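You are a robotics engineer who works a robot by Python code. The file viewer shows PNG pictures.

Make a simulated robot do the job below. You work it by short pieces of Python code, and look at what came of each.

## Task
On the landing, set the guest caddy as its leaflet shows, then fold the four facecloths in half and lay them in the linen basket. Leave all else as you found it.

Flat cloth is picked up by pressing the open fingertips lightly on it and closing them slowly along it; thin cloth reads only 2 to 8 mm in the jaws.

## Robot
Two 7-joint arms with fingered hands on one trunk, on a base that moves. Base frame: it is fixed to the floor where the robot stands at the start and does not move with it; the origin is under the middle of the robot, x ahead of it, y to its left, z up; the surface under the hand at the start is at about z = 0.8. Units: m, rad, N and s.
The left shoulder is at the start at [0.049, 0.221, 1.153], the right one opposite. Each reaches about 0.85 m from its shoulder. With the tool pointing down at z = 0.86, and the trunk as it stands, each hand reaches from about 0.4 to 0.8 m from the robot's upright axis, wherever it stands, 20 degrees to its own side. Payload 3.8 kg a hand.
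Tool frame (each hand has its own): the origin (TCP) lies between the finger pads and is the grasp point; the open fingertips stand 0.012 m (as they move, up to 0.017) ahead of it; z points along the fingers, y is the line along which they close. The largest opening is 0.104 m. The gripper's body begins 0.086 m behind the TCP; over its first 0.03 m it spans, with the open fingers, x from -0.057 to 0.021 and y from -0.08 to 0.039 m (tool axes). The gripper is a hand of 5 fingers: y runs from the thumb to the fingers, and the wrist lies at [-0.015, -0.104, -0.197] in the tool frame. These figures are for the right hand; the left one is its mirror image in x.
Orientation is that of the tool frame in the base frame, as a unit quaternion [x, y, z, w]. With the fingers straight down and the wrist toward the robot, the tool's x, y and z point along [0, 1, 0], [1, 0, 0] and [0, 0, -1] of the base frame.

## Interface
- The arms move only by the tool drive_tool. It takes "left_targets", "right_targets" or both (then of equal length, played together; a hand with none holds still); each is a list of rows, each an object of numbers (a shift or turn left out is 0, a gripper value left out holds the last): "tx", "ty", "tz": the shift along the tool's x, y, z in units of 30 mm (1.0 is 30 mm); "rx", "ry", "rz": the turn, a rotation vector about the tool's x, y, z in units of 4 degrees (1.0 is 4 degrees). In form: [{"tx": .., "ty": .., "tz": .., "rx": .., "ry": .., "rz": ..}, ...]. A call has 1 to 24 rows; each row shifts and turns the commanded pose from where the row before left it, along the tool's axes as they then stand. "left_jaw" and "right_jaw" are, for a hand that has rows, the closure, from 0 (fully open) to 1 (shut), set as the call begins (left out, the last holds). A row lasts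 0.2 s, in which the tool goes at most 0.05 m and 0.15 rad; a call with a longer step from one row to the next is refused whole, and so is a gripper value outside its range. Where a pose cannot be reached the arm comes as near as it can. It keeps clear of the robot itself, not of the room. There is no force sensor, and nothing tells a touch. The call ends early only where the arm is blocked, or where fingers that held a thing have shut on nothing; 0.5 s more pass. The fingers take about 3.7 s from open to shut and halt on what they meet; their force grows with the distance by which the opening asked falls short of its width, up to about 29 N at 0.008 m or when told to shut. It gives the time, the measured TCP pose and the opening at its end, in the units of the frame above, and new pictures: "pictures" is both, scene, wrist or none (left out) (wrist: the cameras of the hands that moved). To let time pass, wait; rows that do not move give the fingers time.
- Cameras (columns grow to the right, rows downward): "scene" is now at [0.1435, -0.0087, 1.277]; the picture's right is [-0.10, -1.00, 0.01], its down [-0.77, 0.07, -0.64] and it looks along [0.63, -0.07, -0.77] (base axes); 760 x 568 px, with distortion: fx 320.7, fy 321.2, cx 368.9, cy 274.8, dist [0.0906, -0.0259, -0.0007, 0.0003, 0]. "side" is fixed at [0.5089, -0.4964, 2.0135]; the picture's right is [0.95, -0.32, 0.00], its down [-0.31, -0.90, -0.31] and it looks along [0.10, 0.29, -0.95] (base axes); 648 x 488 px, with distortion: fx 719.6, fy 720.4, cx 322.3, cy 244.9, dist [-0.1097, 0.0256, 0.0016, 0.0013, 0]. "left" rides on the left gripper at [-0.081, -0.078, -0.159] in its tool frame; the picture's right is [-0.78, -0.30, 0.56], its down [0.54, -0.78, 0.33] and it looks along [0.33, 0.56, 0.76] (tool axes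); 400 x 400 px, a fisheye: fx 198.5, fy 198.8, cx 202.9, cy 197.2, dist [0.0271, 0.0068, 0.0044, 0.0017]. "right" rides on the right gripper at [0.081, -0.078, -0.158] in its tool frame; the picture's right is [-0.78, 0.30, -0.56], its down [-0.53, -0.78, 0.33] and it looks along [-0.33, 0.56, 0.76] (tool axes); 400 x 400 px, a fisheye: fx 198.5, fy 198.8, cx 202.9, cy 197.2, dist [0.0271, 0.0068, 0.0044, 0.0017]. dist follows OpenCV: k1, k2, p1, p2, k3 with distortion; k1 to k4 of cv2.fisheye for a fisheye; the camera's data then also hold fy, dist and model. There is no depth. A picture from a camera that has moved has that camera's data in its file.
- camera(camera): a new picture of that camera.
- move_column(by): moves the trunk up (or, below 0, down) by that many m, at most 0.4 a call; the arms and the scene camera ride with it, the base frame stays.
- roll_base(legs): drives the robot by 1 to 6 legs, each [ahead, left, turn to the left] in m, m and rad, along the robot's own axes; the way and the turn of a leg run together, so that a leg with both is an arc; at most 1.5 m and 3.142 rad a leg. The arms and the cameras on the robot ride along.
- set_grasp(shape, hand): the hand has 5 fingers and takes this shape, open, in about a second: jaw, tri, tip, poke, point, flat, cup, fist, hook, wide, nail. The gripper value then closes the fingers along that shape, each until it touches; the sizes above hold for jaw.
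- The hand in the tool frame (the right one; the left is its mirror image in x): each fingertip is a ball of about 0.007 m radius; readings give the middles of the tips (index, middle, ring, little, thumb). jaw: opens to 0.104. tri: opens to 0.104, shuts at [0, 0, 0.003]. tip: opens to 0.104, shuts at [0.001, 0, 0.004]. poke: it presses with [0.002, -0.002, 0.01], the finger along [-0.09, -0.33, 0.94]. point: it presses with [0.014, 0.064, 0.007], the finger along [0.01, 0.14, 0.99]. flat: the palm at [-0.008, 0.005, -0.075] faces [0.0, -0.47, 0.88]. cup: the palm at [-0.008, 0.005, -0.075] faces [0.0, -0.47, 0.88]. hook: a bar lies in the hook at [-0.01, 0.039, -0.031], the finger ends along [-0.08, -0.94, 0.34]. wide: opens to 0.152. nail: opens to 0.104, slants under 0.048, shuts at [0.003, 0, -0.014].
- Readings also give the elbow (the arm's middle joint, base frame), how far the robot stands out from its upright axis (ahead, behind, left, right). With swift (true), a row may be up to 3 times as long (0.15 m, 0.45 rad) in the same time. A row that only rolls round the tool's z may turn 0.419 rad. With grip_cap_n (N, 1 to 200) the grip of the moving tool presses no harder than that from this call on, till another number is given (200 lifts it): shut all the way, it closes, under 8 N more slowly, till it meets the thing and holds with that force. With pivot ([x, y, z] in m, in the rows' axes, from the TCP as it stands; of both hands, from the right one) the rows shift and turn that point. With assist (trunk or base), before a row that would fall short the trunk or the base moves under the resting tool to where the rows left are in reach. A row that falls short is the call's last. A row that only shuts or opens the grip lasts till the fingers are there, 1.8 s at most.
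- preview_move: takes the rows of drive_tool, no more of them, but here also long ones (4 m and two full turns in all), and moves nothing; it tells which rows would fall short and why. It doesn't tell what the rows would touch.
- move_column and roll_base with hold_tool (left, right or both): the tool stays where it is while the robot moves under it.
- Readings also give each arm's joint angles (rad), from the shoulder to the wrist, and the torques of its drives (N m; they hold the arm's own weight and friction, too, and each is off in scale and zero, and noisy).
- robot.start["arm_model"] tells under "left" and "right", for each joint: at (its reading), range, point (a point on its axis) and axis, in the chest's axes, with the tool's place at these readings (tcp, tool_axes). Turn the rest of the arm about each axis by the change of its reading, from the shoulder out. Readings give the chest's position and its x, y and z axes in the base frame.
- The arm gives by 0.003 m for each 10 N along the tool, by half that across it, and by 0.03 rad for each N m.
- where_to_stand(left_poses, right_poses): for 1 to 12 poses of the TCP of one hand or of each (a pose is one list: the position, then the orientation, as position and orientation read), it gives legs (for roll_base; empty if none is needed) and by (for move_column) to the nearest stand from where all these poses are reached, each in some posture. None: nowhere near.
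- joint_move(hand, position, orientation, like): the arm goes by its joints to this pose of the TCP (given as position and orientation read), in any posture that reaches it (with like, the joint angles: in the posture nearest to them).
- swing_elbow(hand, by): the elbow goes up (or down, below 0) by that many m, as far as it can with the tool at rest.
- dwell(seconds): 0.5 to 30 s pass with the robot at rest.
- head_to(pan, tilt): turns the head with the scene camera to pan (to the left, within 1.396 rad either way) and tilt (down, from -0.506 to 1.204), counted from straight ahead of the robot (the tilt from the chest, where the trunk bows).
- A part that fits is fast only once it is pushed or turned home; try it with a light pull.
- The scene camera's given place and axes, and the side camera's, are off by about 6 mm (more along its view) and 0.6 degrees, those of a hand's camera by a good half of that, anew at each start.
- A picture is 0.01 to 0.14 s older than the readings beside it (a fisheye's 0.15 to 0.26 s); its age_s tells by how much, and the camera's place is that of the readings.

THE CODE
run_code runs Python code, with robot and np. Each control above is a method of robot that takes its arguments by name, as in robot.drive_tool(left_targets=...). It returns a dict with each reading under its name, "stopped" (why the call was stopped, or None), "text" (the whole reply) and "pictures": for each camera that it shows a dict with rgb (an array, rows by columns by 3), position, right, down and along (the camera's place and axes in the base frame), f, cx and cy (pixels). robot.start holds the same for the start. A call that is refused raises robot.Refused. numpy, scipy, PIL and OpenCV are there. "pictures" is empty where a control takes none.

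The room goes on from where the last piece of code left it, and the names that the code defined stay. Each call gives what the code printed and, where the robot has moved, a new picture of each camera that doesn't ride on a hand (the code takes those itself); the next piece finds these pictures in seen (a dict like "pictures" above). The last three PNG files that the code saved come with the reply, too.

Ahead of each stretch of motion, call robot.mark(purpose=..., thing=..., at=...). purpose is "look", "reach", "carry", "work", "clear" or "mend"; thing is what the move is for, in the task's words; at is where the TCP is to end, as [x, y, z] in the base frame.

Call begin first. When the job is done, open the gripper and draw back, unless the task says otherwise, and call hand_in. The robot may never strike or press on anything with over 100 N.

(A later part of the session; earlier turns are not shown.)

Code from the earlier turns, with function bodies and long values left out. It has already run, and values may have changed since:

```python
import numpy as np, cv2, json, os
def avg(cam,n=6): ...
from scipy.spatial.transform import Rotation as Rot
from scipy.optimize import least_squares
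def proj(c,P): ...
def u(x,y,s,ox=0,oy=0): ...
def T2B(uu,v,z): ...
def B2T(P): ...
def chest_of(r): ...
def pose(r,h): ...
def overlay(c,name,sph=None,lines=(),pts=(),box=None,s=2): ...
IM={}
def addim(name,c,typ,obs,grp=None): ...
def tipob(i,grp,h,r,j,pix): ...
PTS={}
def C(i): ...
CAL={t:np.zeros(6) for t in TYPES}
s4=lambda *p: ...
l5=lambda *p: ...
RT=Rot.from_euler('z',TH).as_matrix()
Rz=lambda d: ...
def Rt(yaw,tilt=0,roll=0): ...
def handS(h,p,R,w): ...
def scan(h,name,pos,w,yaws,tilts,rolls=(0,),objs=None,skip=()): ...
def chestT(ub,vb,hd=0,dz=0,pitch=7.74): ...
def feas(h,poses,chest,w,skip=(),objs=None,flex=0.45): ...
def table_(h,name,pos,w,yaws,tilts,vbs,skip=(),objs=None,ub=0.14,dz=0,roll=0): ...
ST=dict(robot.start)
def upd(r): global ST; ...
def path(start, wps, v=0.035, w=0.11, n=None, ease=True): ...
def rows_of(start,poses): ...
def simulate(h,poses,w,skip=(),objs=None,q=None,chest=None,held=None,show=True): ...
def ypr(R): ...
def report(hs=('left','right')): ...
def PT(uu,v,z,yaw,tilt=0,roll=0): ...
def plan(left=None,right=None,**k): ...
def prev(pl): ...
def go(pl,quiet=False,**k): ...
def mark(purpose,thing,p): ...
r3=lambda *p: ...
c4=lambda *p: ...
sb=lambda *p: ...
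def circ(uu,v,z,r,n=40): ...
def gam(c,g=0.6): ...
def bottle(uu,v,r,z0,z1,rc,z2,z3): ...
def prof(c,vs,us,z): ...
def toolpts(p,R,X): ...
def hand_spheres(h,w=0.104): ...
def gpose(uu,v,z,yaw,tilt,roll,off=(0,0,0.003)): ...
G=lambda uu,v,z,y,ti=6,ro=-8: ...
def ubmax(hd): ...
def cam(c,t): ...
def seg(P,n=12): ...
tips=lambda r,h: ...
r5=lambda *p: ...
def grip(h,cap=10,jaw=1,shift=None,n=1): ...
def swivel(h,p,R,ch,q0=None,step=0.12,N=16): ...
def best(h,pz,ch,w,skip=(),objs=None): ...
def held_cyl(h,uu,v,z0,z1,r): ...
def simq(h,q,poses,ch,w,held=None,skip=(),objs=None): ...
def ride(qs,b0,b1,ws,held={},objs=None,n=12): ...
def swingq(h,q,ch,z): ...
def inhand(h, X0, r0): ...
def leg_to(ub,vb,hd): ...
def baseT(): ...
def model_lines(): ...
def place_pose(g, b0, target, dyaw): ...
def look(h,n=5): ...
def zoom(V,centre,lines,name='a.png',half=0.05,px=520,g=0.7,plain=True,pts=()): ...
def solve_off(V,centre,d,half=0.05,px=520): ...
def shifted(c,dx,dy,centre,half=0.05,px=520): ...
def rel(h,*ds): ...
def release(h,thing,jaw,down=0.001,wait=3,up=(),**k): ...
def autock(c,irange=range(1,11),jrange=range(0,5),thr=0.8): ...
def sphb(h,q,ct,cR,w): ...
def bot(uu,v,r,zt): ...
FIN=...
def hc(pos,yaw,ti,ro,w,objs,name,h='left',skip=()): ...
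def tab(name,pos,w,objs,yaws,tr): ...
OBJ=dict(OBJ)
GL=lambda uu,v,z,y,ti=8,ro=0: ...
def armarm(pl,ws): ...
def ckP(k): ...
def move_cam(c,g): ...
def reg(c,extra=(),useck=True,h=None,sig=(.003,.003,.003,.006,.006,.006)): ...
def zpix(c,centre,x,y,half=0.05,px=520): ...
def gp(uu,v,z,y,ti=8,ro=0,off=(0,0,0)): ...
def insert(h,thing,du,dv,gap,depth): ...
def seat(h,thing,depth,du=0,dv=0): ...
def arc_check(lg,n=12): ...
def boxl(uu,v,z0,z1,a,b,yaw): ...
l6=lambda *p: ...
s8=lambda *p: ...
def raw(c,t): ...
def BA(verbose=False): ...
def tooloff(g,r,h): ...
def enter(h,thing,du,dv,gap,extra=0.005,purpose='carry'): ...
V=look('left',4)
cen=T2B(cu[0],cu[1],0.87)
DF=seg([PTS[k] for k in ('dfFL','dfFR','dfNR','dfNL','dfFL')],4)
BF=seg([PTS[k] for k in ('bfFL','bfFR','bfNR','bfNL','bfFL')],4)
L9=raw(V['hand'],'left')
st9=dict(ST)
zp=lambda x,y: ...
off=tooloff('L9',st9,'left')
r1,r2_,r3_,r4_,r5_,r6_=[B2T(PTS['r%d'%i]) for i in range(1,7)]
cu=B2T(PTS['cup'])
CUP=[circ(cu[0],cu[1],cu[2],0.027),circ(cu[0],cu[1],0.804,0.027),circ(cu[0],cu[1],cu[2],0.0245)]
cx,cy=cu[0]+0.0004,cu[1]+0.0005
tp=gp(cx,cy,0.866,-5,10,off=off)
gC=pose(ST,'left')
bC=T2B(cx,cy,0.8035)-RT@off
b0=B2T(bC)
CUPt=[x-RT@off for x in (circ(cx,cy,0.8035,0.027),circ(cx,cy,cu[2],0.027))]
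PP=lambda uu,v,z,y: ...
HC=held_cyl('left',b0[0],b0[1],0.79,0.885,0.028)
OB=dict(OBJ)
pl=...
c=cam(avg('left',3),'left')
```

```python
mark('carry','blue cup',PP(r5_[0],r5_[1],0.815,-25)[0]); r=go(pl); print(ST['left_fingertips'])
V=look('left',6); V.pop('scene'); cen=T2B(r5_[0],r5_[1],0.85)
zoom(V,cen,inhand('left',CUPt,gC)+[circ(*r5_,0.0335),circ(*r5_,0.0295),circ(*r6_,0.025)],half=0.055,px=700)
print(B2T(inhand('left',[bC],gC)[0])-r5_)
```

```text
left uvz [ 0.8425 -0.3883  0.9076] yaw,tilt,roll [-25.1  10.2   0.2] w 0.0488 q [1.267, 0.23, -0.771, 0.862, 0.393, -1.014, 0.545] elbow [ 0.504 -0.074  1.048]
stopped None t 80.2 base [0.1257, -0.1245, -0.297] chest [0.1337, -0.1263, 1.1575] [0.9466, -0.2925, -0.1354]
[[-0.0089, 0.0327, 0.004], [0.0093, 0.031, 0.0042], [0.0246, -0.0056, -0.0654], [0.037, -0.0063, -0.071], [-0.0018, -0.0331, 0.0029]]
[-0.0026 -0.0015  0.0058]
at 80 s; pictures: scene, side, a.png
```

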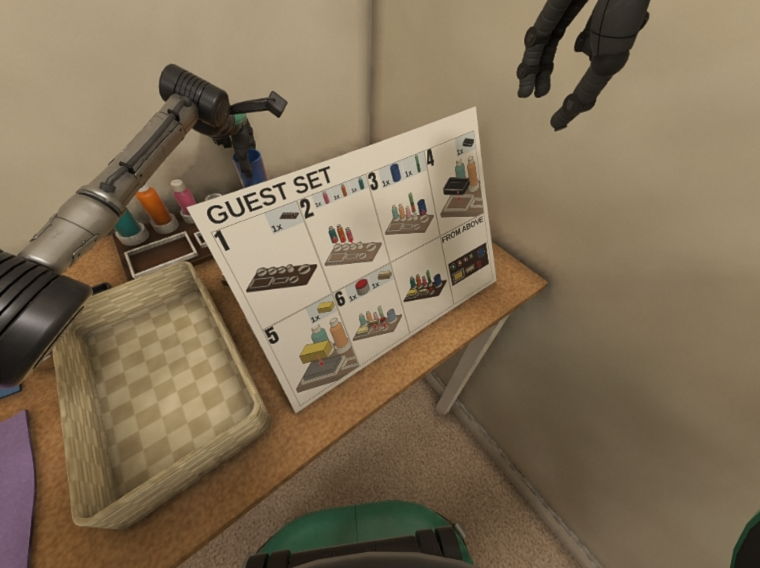

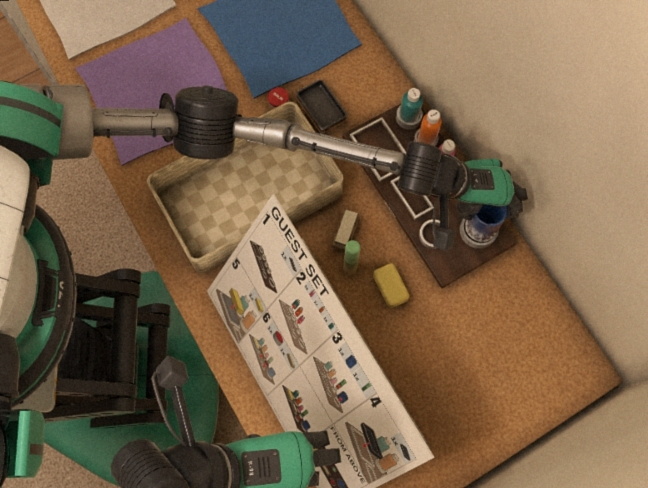

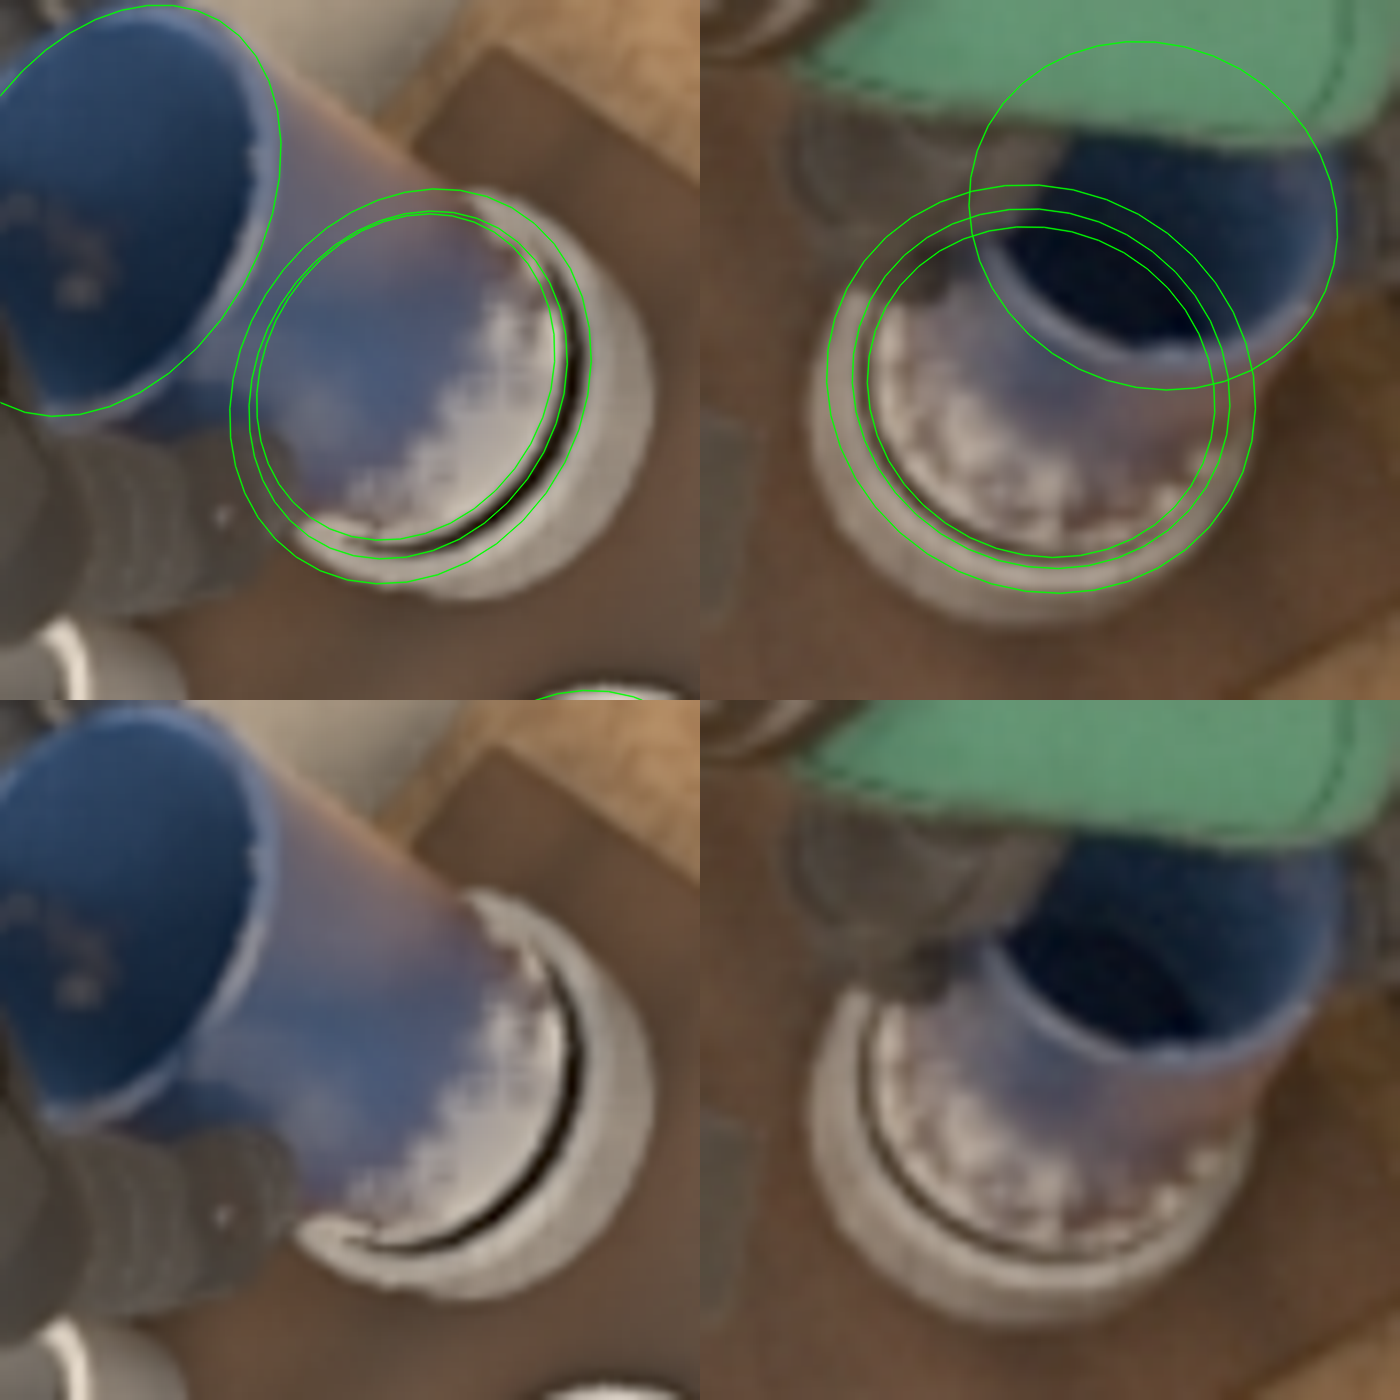

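```python
def solve_z(V,centre,d,base,zs,half=0.05,px=520):
    A=[];b=[]
    for k,o in d.items():
        c=V[k]; hw=int(round(half*c['f']/np.linalg.norm(centre-c['position']))); s=px/(2*hw)
        J=np.array([(proj(c,centre+RT@e*1e-3)-proj(c,centre))*s for e in np.eye(3)]).T
        for i in range(2):
            if o[i] is not None: A.append(J[i]); b.append(o[i])
    A=np.array(A); b=np.array(b,float)
    for z in zs:
        x=np.linalg.lstsq(A[:,:2],b-A[:,2]*z,rcond=None)[0]; print('dz',z,'foot-socket mm',(np.r_[x,z]+base*1000).round(1),'res',(A[:,:2]@x+A[:,2]*z-b).round(1))
solve_z(V,cen,dict(hand=(-10,7),side=(0,-2)),B2T(inhand('left',[bC],gC)[0])-r5_,(-4,-2,0,2,4),0.055,700)
sc=cam(avg('scene',5),'scene')
zoom(dict(a=sc),T2B(r5_[0],r5_[1],0.89),inhand('left',CUPt,gC)+[circ(*r5_,0.0335)],half=0.06,px=600,pts=tips(ST,'left')[[0,1,4]])
c2,off=reg(V['hand'],[(PTS['r5'],proj(V['hand'],PTS['r5'])+np.array([18,-3])/6.36/ (np.linalg.norm(cen-V['hand']['position'])/198.5*1000))],useck=False,h='left')
overlay(gam(V['hand']),'b.png',lines=[BF,circ(*r4_,0.0175),circ(*r5_,0.0335),circ(*r6_,0.025)],s=3)
```

```text
dz -4 foot-socket mm [-0.1  0.2  1.8] res [ 6.6 -0.4  0.9 -6. ]
dz -2 foot-socket mm [-1.2 -0.1  3.8] res [ 5.4 -1.8 -0.6 -5.4]
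dz 0 foot-socket mm [-2.2 -0.4  5.8] res [ 4.3 -3.1 -2.  -4.8]
dz 2 foot-socket mm [-3.2 -0.8  7.8] res [ 3.1 -4.5 -3.4 -4.2]
dz 4 foot-socket mm [-4.3 -1.1  9.8] res [ 1.9 -5.9 -4.8 -3.6]
true-told TCP mm [1.4 2.1 1.2]
n 1 cam mm [1.2 1.8 0.9] deg [ 0.1  -0.07  0.04] rms 0.03
at 80 s; pictures: a.png, b.png
```

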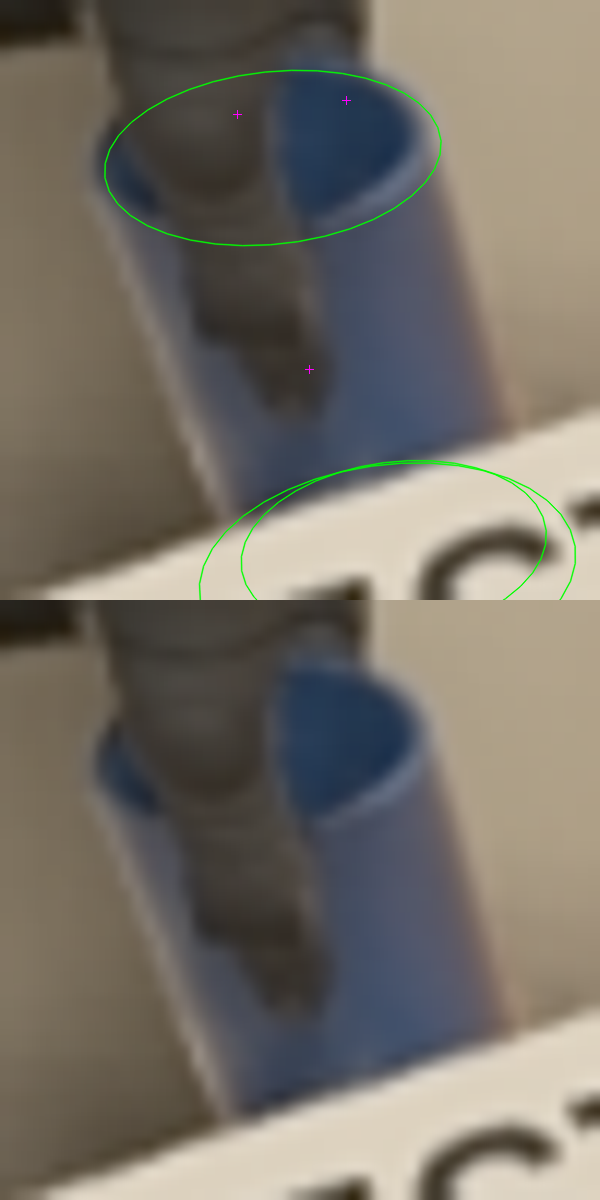

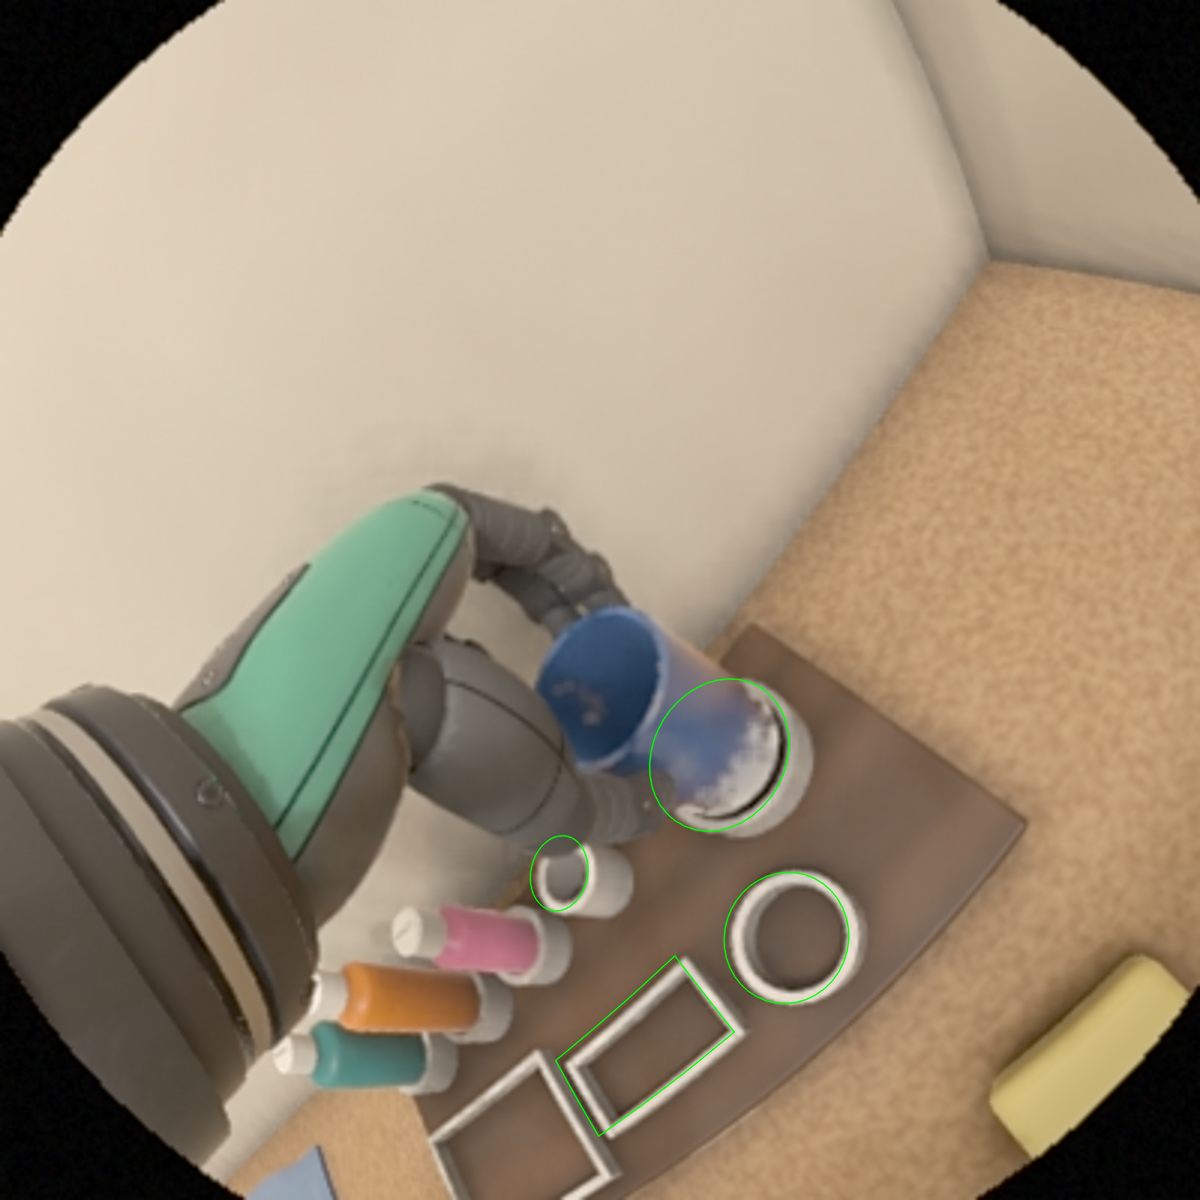

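```python
print(ST['left_joint torques'])
e=enter('left','blue cup',0.0023,0.0003,0.007,0.005)
V=look('left',4); V.pop('scene'); zoom(V,cen,[circ(*r5_,0.0335)],half=0.055,plain=False,px=600)
```

```text
[18.67, 0.58, 3.57, 5.25, -0.48, 0.95, 0.13]
left uvz [ 0.8449 -0.389   0.8998] yaw,tilt,roll [-25.1  10.5   0.1] w 0.0488 q [1.262, 0.22, -0.771, 0.831, 0.386, -0.979, 0.543] elbow [ 0.503 -0.077  1.047]
stopped None t 81.7 base [0.1256, -0.1245, -0.297] chest [0.1322, -0.1263, 1.1575] [0.9468, -0.2926, -0.1343]
err mm [ 0.1 -0.9  4.2] [[-0.0086, 0.0308, 0.0041], [0.0093, 0.031, 0.0042], [0.0246, -0.0056, -0.0654], [0.037, -0.0063, -0.071], [-0.0018, -0.0331, 0.0029]] [15.15, 0.97, 2.77, 2.52, -0.3, 0.46, -0.08]
at 82 s; pictures: scene, side, a.png
```

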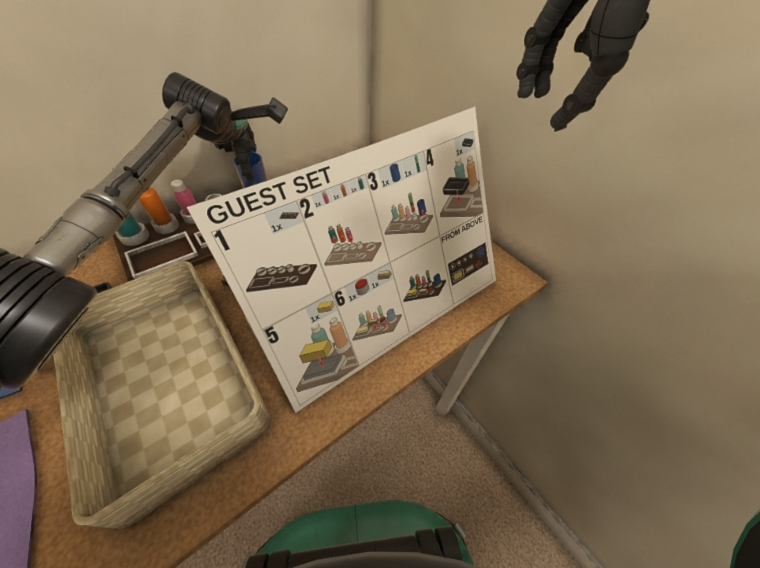

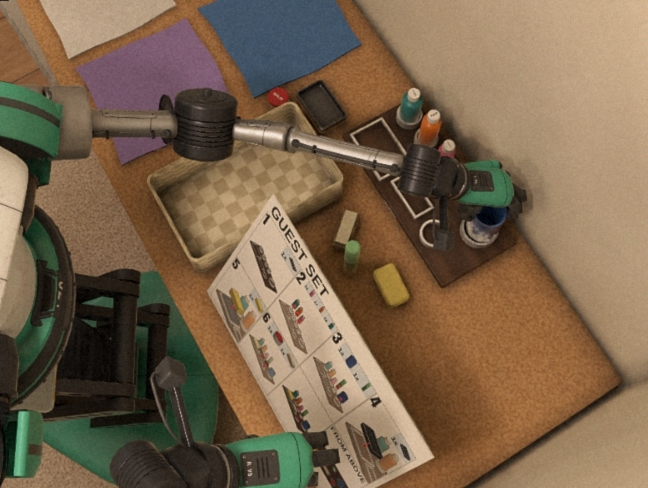

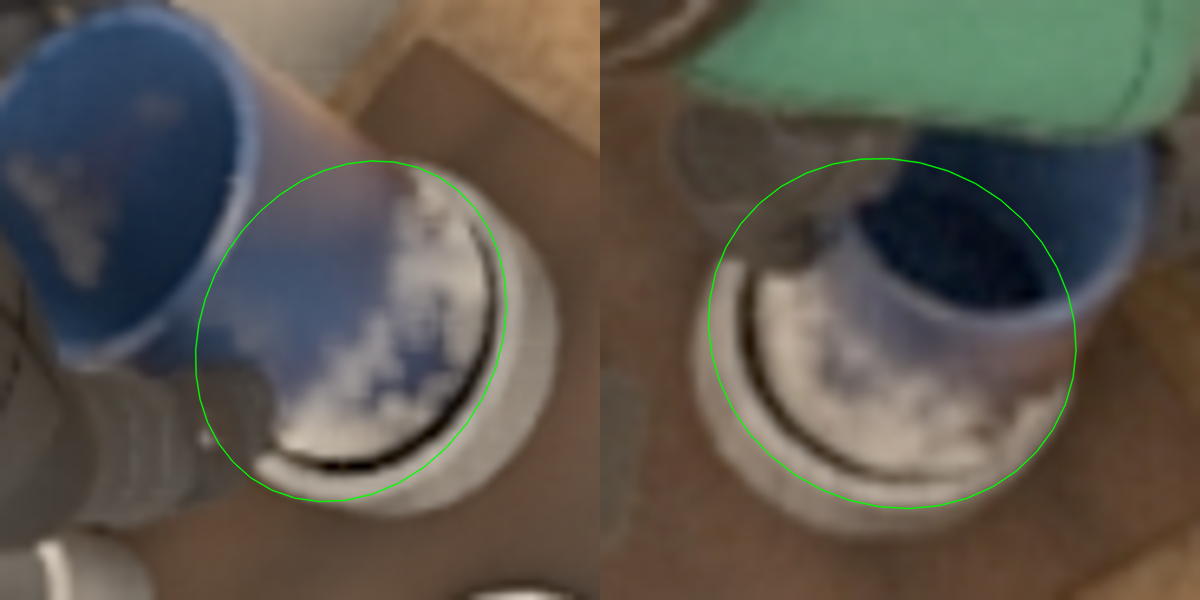

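```python
pl=dict(left=rel('left',(0,0,0.004),(-0.0012,0.0003,0.005),(-0.0021,0.0006,0.005),(-0.0021,0.0006,0.003),(-0.0021,0.0006,0.0),(-0.0021,0.0006,-0.001)))
p0=pose(ST,'left')[0]; mark('mend','blue cup',p0+RT@np.array([-0.002,0.0006,-0.005]))
r=go(pl); print(B2T(pose(ST,'left')[0]-p0),ST['left_joint torques'])
V=look('left',4); V.pop('scene'); zoom(V,cen,[circ(*r5_,0.0335)],half=0.055,plain=False,px=600)
```

```text
left uvz [ 0.8434 -0.3877  0.8956] yaw,tilt,roll [-25.1  10.3   0.1] w 0.0485 q [1.251, 0.225, -0.771, 0.845, 0.382, -0.984, 0.546] elbow [ 0.503 -0.075  1.044]
stopped None t 83.2 base [0.1257, -0.1245, -0.297] chest [0.1332, -0.1265, 1.1575] [0.9466, -0.2926, -0.1351]
[-0.0015  0.0012 -0.0042] [17.61, 1.36, 2.92, 4.6, -0.41, 0.66, 0.04]
at 83 s; pictures: scene, side, a.png
```

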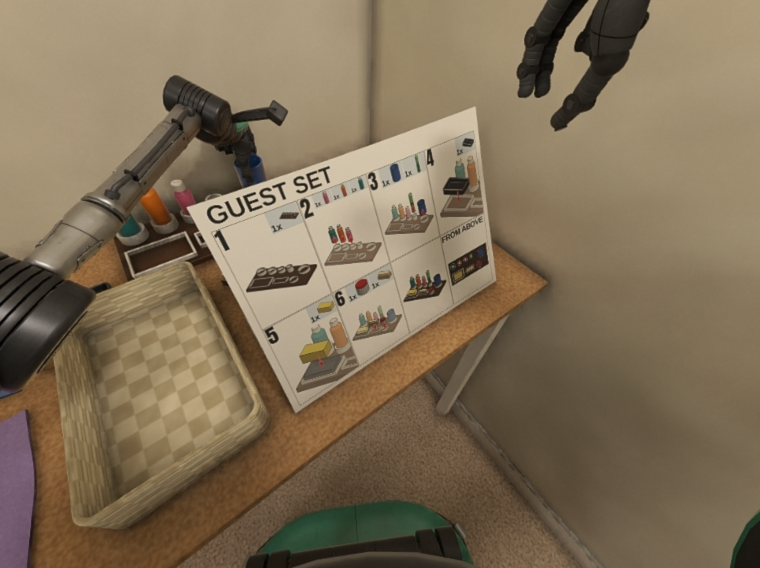

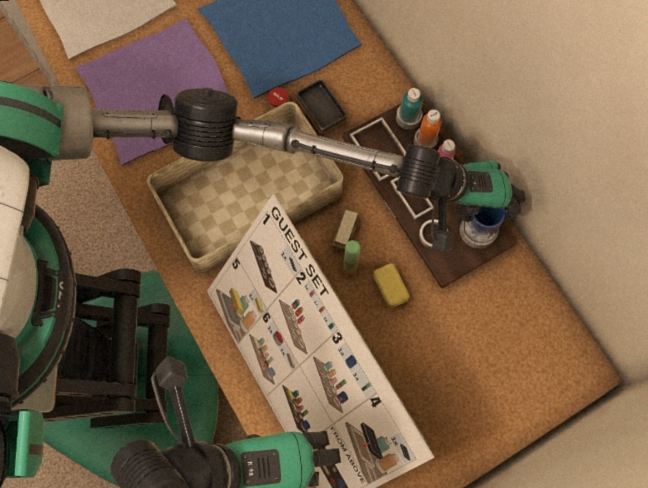

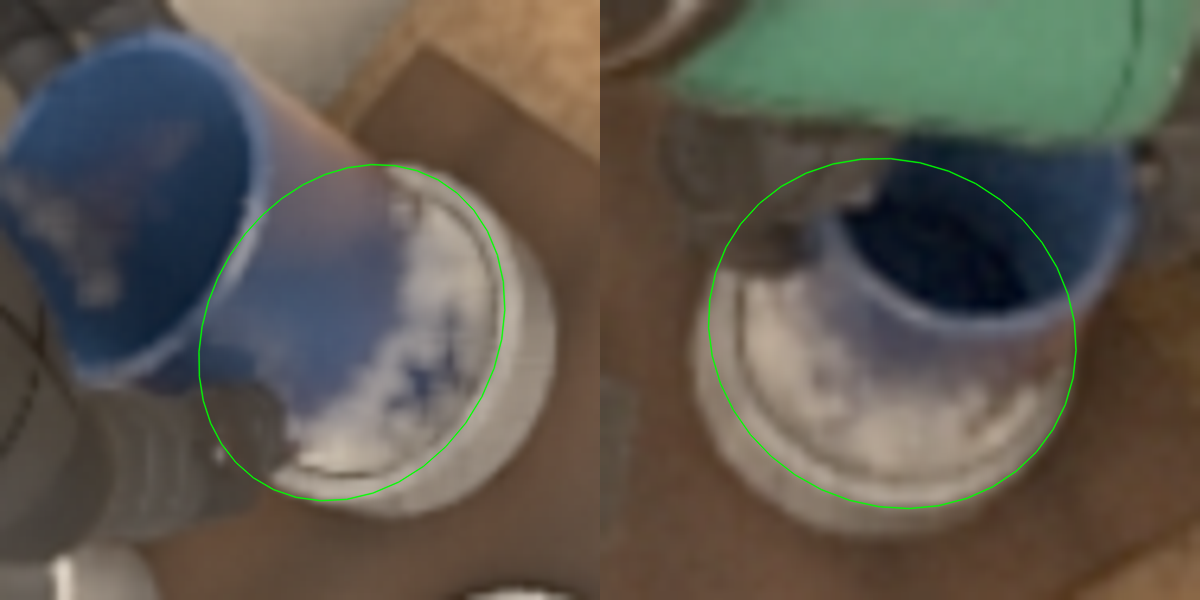

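```python
e=seat('left','blue cup',0.0125)
if e[2]<0.004:
    r=release('left','blue cup',0.33,down=0.0005,wait=1,up=[(0,0,0.008),(0,0,0.024),(-0.003,0.002,0.045),(-0.012,0.008,0.062)])
FIN['cup']=bot(r5_[0],r5_[1],0.027,0.896); OBJ['cup']=FIN['cup']
V=look('left',4); zoom(V,T2B(r5_[0],r5_[1],0.87),[circ(*r5_,0.0335),circ(r5_[0],r5_[1],0.8955,0.027)],half=0.065,plain=True)
gg=B2T(PTS['green']); OBJ['green']=('c',gg[0],gg[1],0.011,gg[2]); ch=chest_of(ST); GO=(0,-0.0015,0.0035)
for y,ti,ro in ((-110,8,0),(-105,8,-5),(-105,12,0),(-115,8,0)):
    ps=path(pose(ST,'left'),[gp(0.76,-0.34,0.99,-55,ti,ro),gp(0.67,-0.32,0.985,y+8,ti,ro),gp(gg[0]+0.003,gg[1],0.955,y,ti,ro),gp(gg[0],gg[1],0.915,y,ti,ro)],v=0.02)
    q1,w,e,el,rr=simq('left',ST['left_joint angles'],ps,ch,0.047,None,('green',),OBJ); print(y,ti,ro,q1.round(2),w,'%.4f'%e,el,'%.3f'%rr)
    ps2=path(ps[-1],[gp(gg[0]+0.005,gg[1],0.95,y,ti,ro),gp(0.70,-0.31,0.995,y+25,ti,ro),gp(0.80,-0.30,1.0,-35,ti,ro),gp(r4_[0],r4_[1],0.975,-20,ti,ro),gp(r4_[0],r4_[1],0.93,-20,ti,ro)],v=0.02)
    q2,w,e,el,rr=simq('left',q1,ps2,ch,0.022,None,('green',),OBJ); print('   ',q2.round(2),w,'%.4f'%e,el,'%.3f'%rr)
```

```text
left uvz [ 0.84   -0.3888  0.8883] yaw,tilt,roll [-25.2  10.3  -0. ] w 0.0485 q [1.239, 0.222, -0.771, 0.84, 0.375, -0.969, 0.553] elbow [ 0.501 -0.075  1.041]
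stopped None t 84.4 base [0.1256, -0.1245, -0.297] chest [0.1309, -0.1263, 1.1574] [0.9469, -0.2926, -0.133]
err mm [-3.4 -1.1  5.2] [14.49, 3.26, 2.35, 1.14, -1.01, 0.47, -0.08]
-110 8 0 [ 0.95  0.57 -0.59  1.52  1.47 -1.43 -0.83] (-0.0045, 'cup', 0, 0) 0.0000 [0.49 0.04 1.  ] 0.490
    [ 1.22  0.44 -0.72  1.07  0.47 -1.15  0.54] (0.0196, 'wallB', 7, 18) 0.0000 [ 0.52 -0.01  1.05] 0.564
-105 8 -5 [ 0.94  0.55 -0.56  1.5   1.45 -1.44 -0.73] (-0.0043, 'cup', 5, 0) 0.0000 [0.49 0.04 0.99] 0.495
    [ 1.19  0.45 -0.66  1.08  0.53 -1.12  0.54] (0.0185, 'wallB', 7, 18) 0.0000 [ 0.51 -0.01  1.04] 0.562
-105 12 0 [ 0.89  0.62 -0.57  1.59  1.49 -1.32 -0.77] (-0.0041, 'cup', 5, 0) 0.0000 [0.48 0.06 0.99] 0.478
    [ 1.17  0.47 -0.71  1.15  0.42 -1.11  0.59] (0.0222, 'wallB', 7, 18) 0.0000 [ 0.51 -0.    1.03] 0.553
-115 8 0 [ 0.98  0.54 -0.59  1.46  1.5  -1.48 -0.92] (-0.0047, 'cup', 0, 0) 0.0000 [0.49 0.03 1.  ] 0.502
    [ 1.22  0.44 -0.72  1.07  0.48 -1.15  0.54] (0.0196, 'wallB', 7, 19) 0.0000 [ 0.52 -0.01  1.05] 0.564
at 84 s; pictures: scene, side, a.png
```

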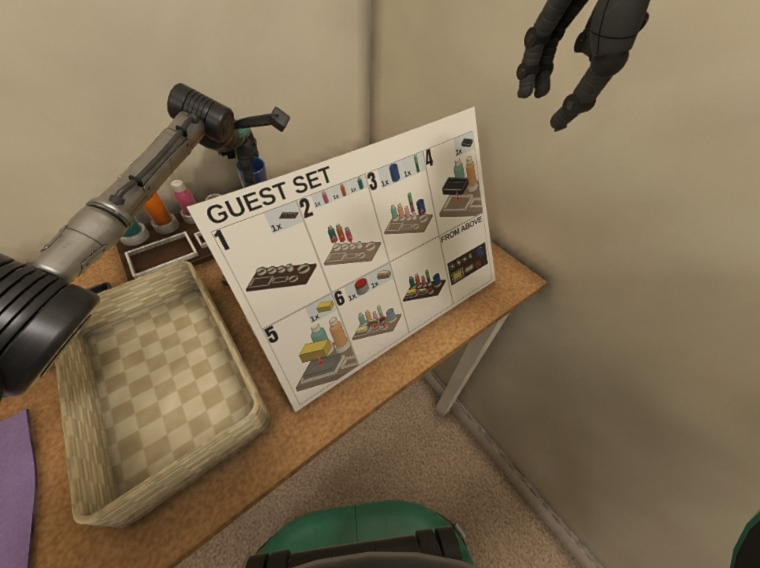

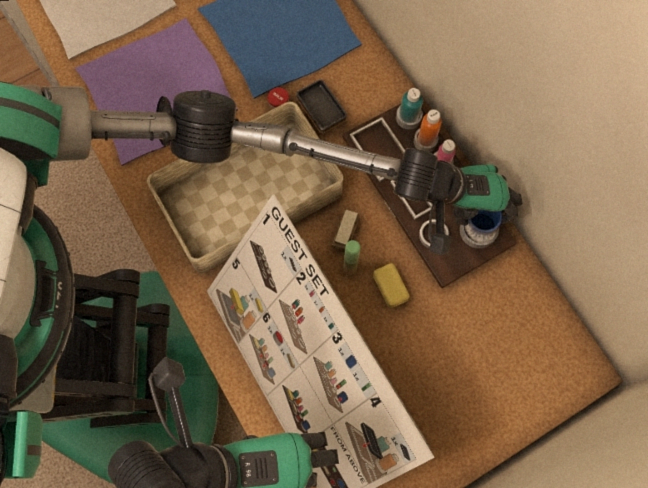

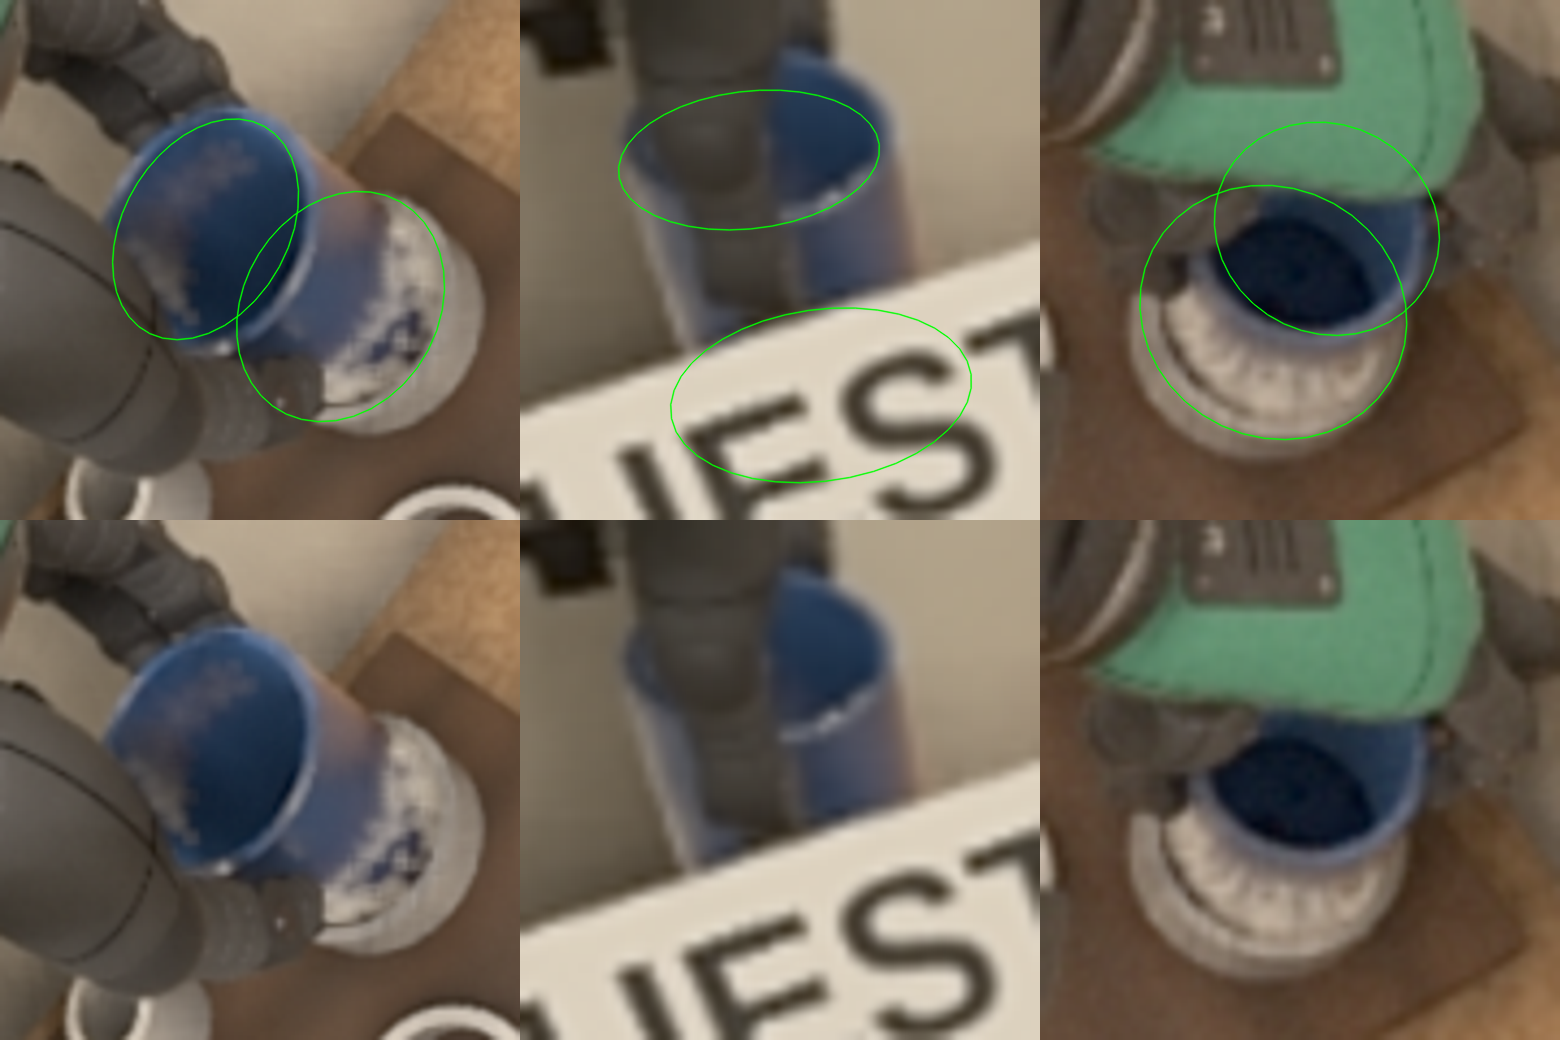

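```python
cen=T2B(r5_[0],r5_[1],0.87)
def circ3(cn,tu,tv,r,dz=0,n=60):
    R=Rot.from_euler('yx',[tu,-tv],degrees=True).as_matrix(); a=np.linspace(0,2*np.pi,n)
    return (np.array(cn)+np.c_[r*np.cos(a),r*np.sin(a),np.full(n,dz)]@R.T)@RT.T
def dist_poly(m,M):
    A_=M[:-1]; D=M[1:]-A_; t=np.clip(((m-A_)*D).sum(1)/(D*D).sum(1),0,1); d=A_+D*t[:,None]-m; i=np.argmin((d*d).sum(1)); return np.sign(np.cross(D[i],d[i]))*np.linalg.norm(d[i])
def fit_circle(obs,x0,r):
    def f(x): return np.array([dist_poly(np.array(p),proj(c,circ3(x[:3],x[3],x[4],r))) for c,ps in obs for p in ps])
    s=least_squares(f,x0,x_scale=[1e-3,1e-3,1e-3,1,1]); print('fit',s.x,'rms %.2f'%np.sqrt((s.fun**2).mean())); return s.x
overlay(gam(V['hand']),'b.png',lines=[BF,circ(*r4_,0.0175),circ(*r5_,0.0335),circ(*r6_,0.025)],box=(140,170,340,400),s=5)
hc_=shifted(V['hand'],11,-2,cen,0.065)
zz=lambda k,ps:[zpix(V[k],cen,x,y,0.065) for x,y in ps]
x=fit_circle([(hc_,zz('hand',[(222,104),(295,132),(319,200),(303,280),(255,340),(200,358),(103,222),(150,137)])),(V['scene'],zz('scene',[(622,140),(800,50),(870,85),(892,140),(860,192),(790,220),(650,197)])),(V['side'],zz('side',[(1193,265),(1230,322),(1300,348),(1380,330),(1425,260),(1427,205)]))],[r5_[0],r5_[1],0.9,-5,0],0.0275)
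zoom(dict(hand=hc_,scene=V['scene'],side=V['side']),cen,[circ3(x[:3],x[3],x[4],0.0275),circ3(x[:3],x[3],x[4],0.0275,-0.077),circ(*r5_,0.0335),circ(*r5_,0.0293)],half=0.065,plain=False)
print('foot centre',B2T(circ3(x[:3],x[3],x[4],0.0275,-0.077)[:-1].mean(0))-r5_)
print(ST['left_fingertips'])
```

```text
fit [  0.8356  -0.3882   0.9055 -11.3498   1.5583] rms 0.43
foot centre [ 0.0058 -0.0028 -0.0057]
[[-0.0084, 0.0298, 0.0039], [0.0087, 0.0293, 0.0025], [0.0246, -0.0056, -0.0654], [0.037, -0.0063, -0.071], [-0.0007, -0.034, 0.0036]]
at 84 s; pictures: b.png, a.png
```

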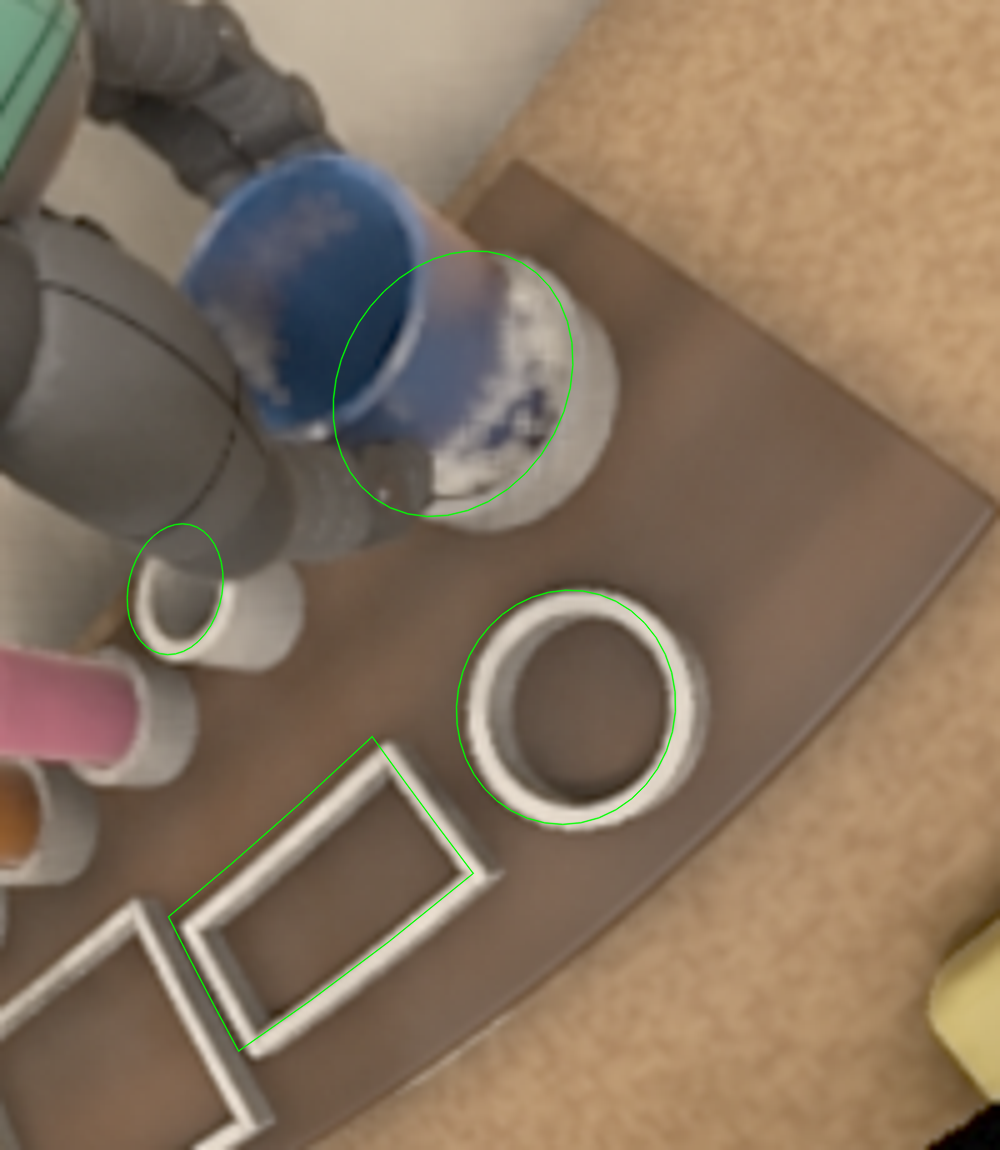

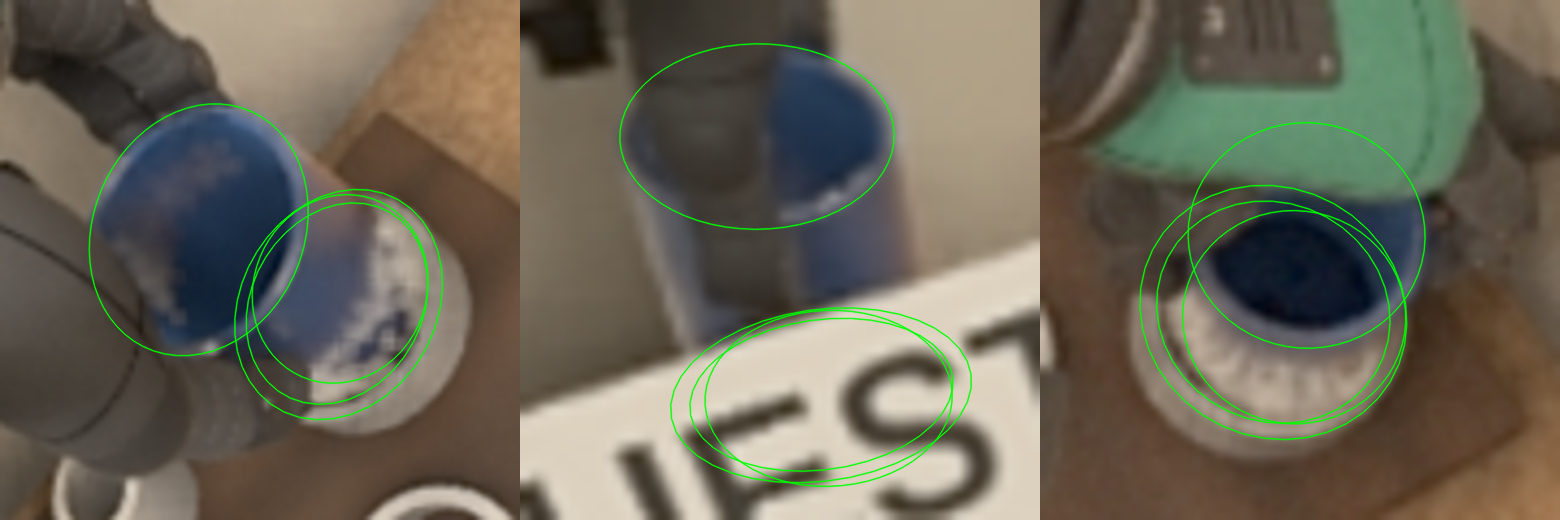

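```python
import inspect
report()
print(gC,bC,CUPt if not isinstance(CUPt,list) else len(CUPt))
V=look('left',6)
zoom(V,T2B(0.8449,-0.3875,0.86),[circ3(B2T(r5_) if 'r5_' in globals() and False else (0.8449,-0.3875,0.8358),0,0,0.029)],half=0.075,px=560)
```

```text
left uvz [ 0.84   -0.3888  0.8883] yaw,tilt,roll [-25.2  10.3  -0. ] w 0.0485 q [1.239, 0.222, -0.771, 0.84, 0.375, -0.969, 0.553] elbow [ 0.501 -0.075  1.041]
right uvz [ 0.3749 -0.5585  1.1496] yaw,tilt,roll [-24.7   8.2   0.3] w 0.0393 q [2.578, 1.276, -1.883, 2.239, 1.487, -1.321, 0.902] elbow [-0.039 -0.639  1.232]
stopped None t 84.4 base [0.1256, -0.1245, -0.297] chest [0.1309, -0.1263, 1.1574] [0.9469, -0.2926, -0.133]
(array([0.8122, 0.1304, 0.8649]), array([[-0.1295,  0.9763,  0.1733],
       [ 0.9916,  0.1265,  0.0282],
       [ 0.0056,  0.1755, -0.9845]])) [0.8124 0.1299 0.7988] 2
at 84 s; pictures: a.png
```

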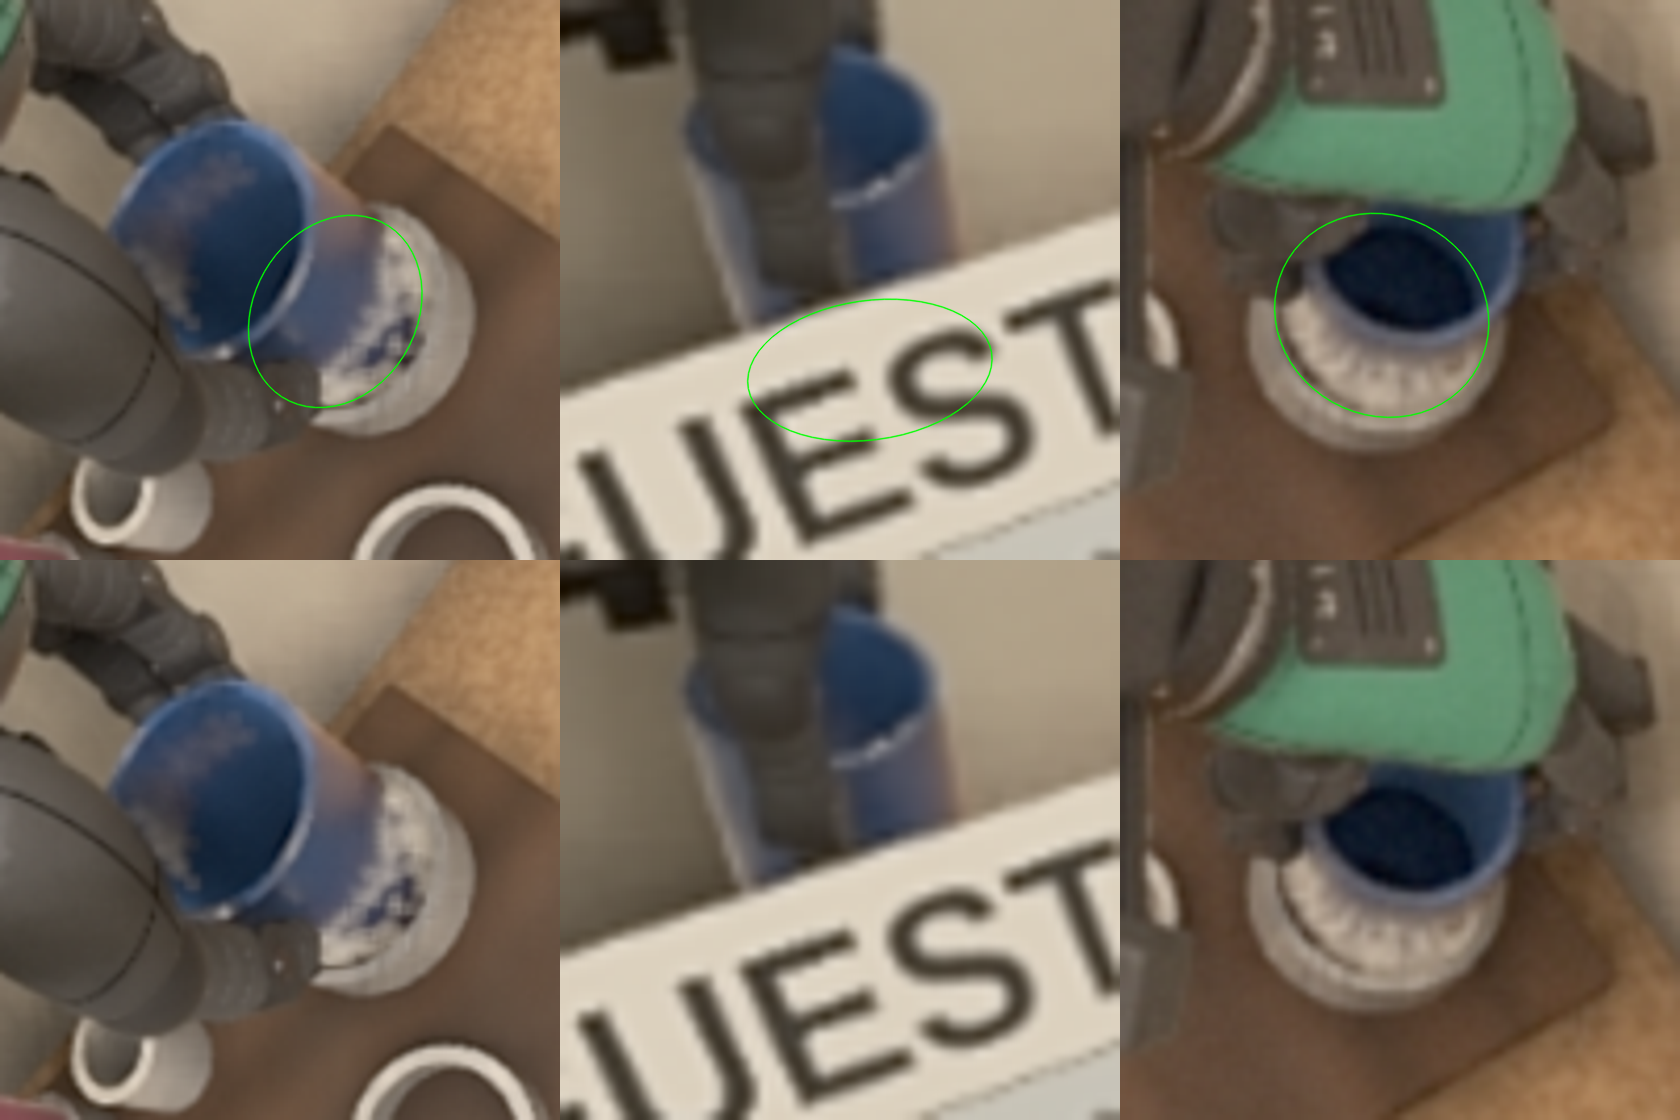

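```python
p,R=pose(ST,'left')
def tilted(R,d): # change tilt by d degrees
    y,t,r=ypr(R); return Rt(y,t+d,r)
ds=[((-0.001,0,0.005),0),((-0.002,0,0.011),0),((-0.002,-0.0005,0.016),-1.5),((-0.001,-0.0015,0.019),-4),((0,-0.0024,0.0205),-6.5),((0.0002,-0.0027,0.021),-7.5)]
pl={'left':[(p+RT@np.array(d),tilted(R,t)) for d,t in ds]}
prev(pl)
simulate('left',pl['left'],0.0485,skip=('cup',))
```

```text
every row is in reach
left n 6 worst [((0.0316, 'wallB', 7), 5, 4.3201966297327596e-14), ((0.0323, 'wallB', 7), 4, 5.348820916218961e-15), ((0.0347, 'wallB', 7), 3, 2.3050263734100106e-16)] maxerr 0.0000 
   q [ 1.4   0.11 -0.74  0.57  0.48 -1.04  0.41] elbow [ 0.499 -0.11   1.086] reach 0.612
at 84 s; pictures: scene, side
```

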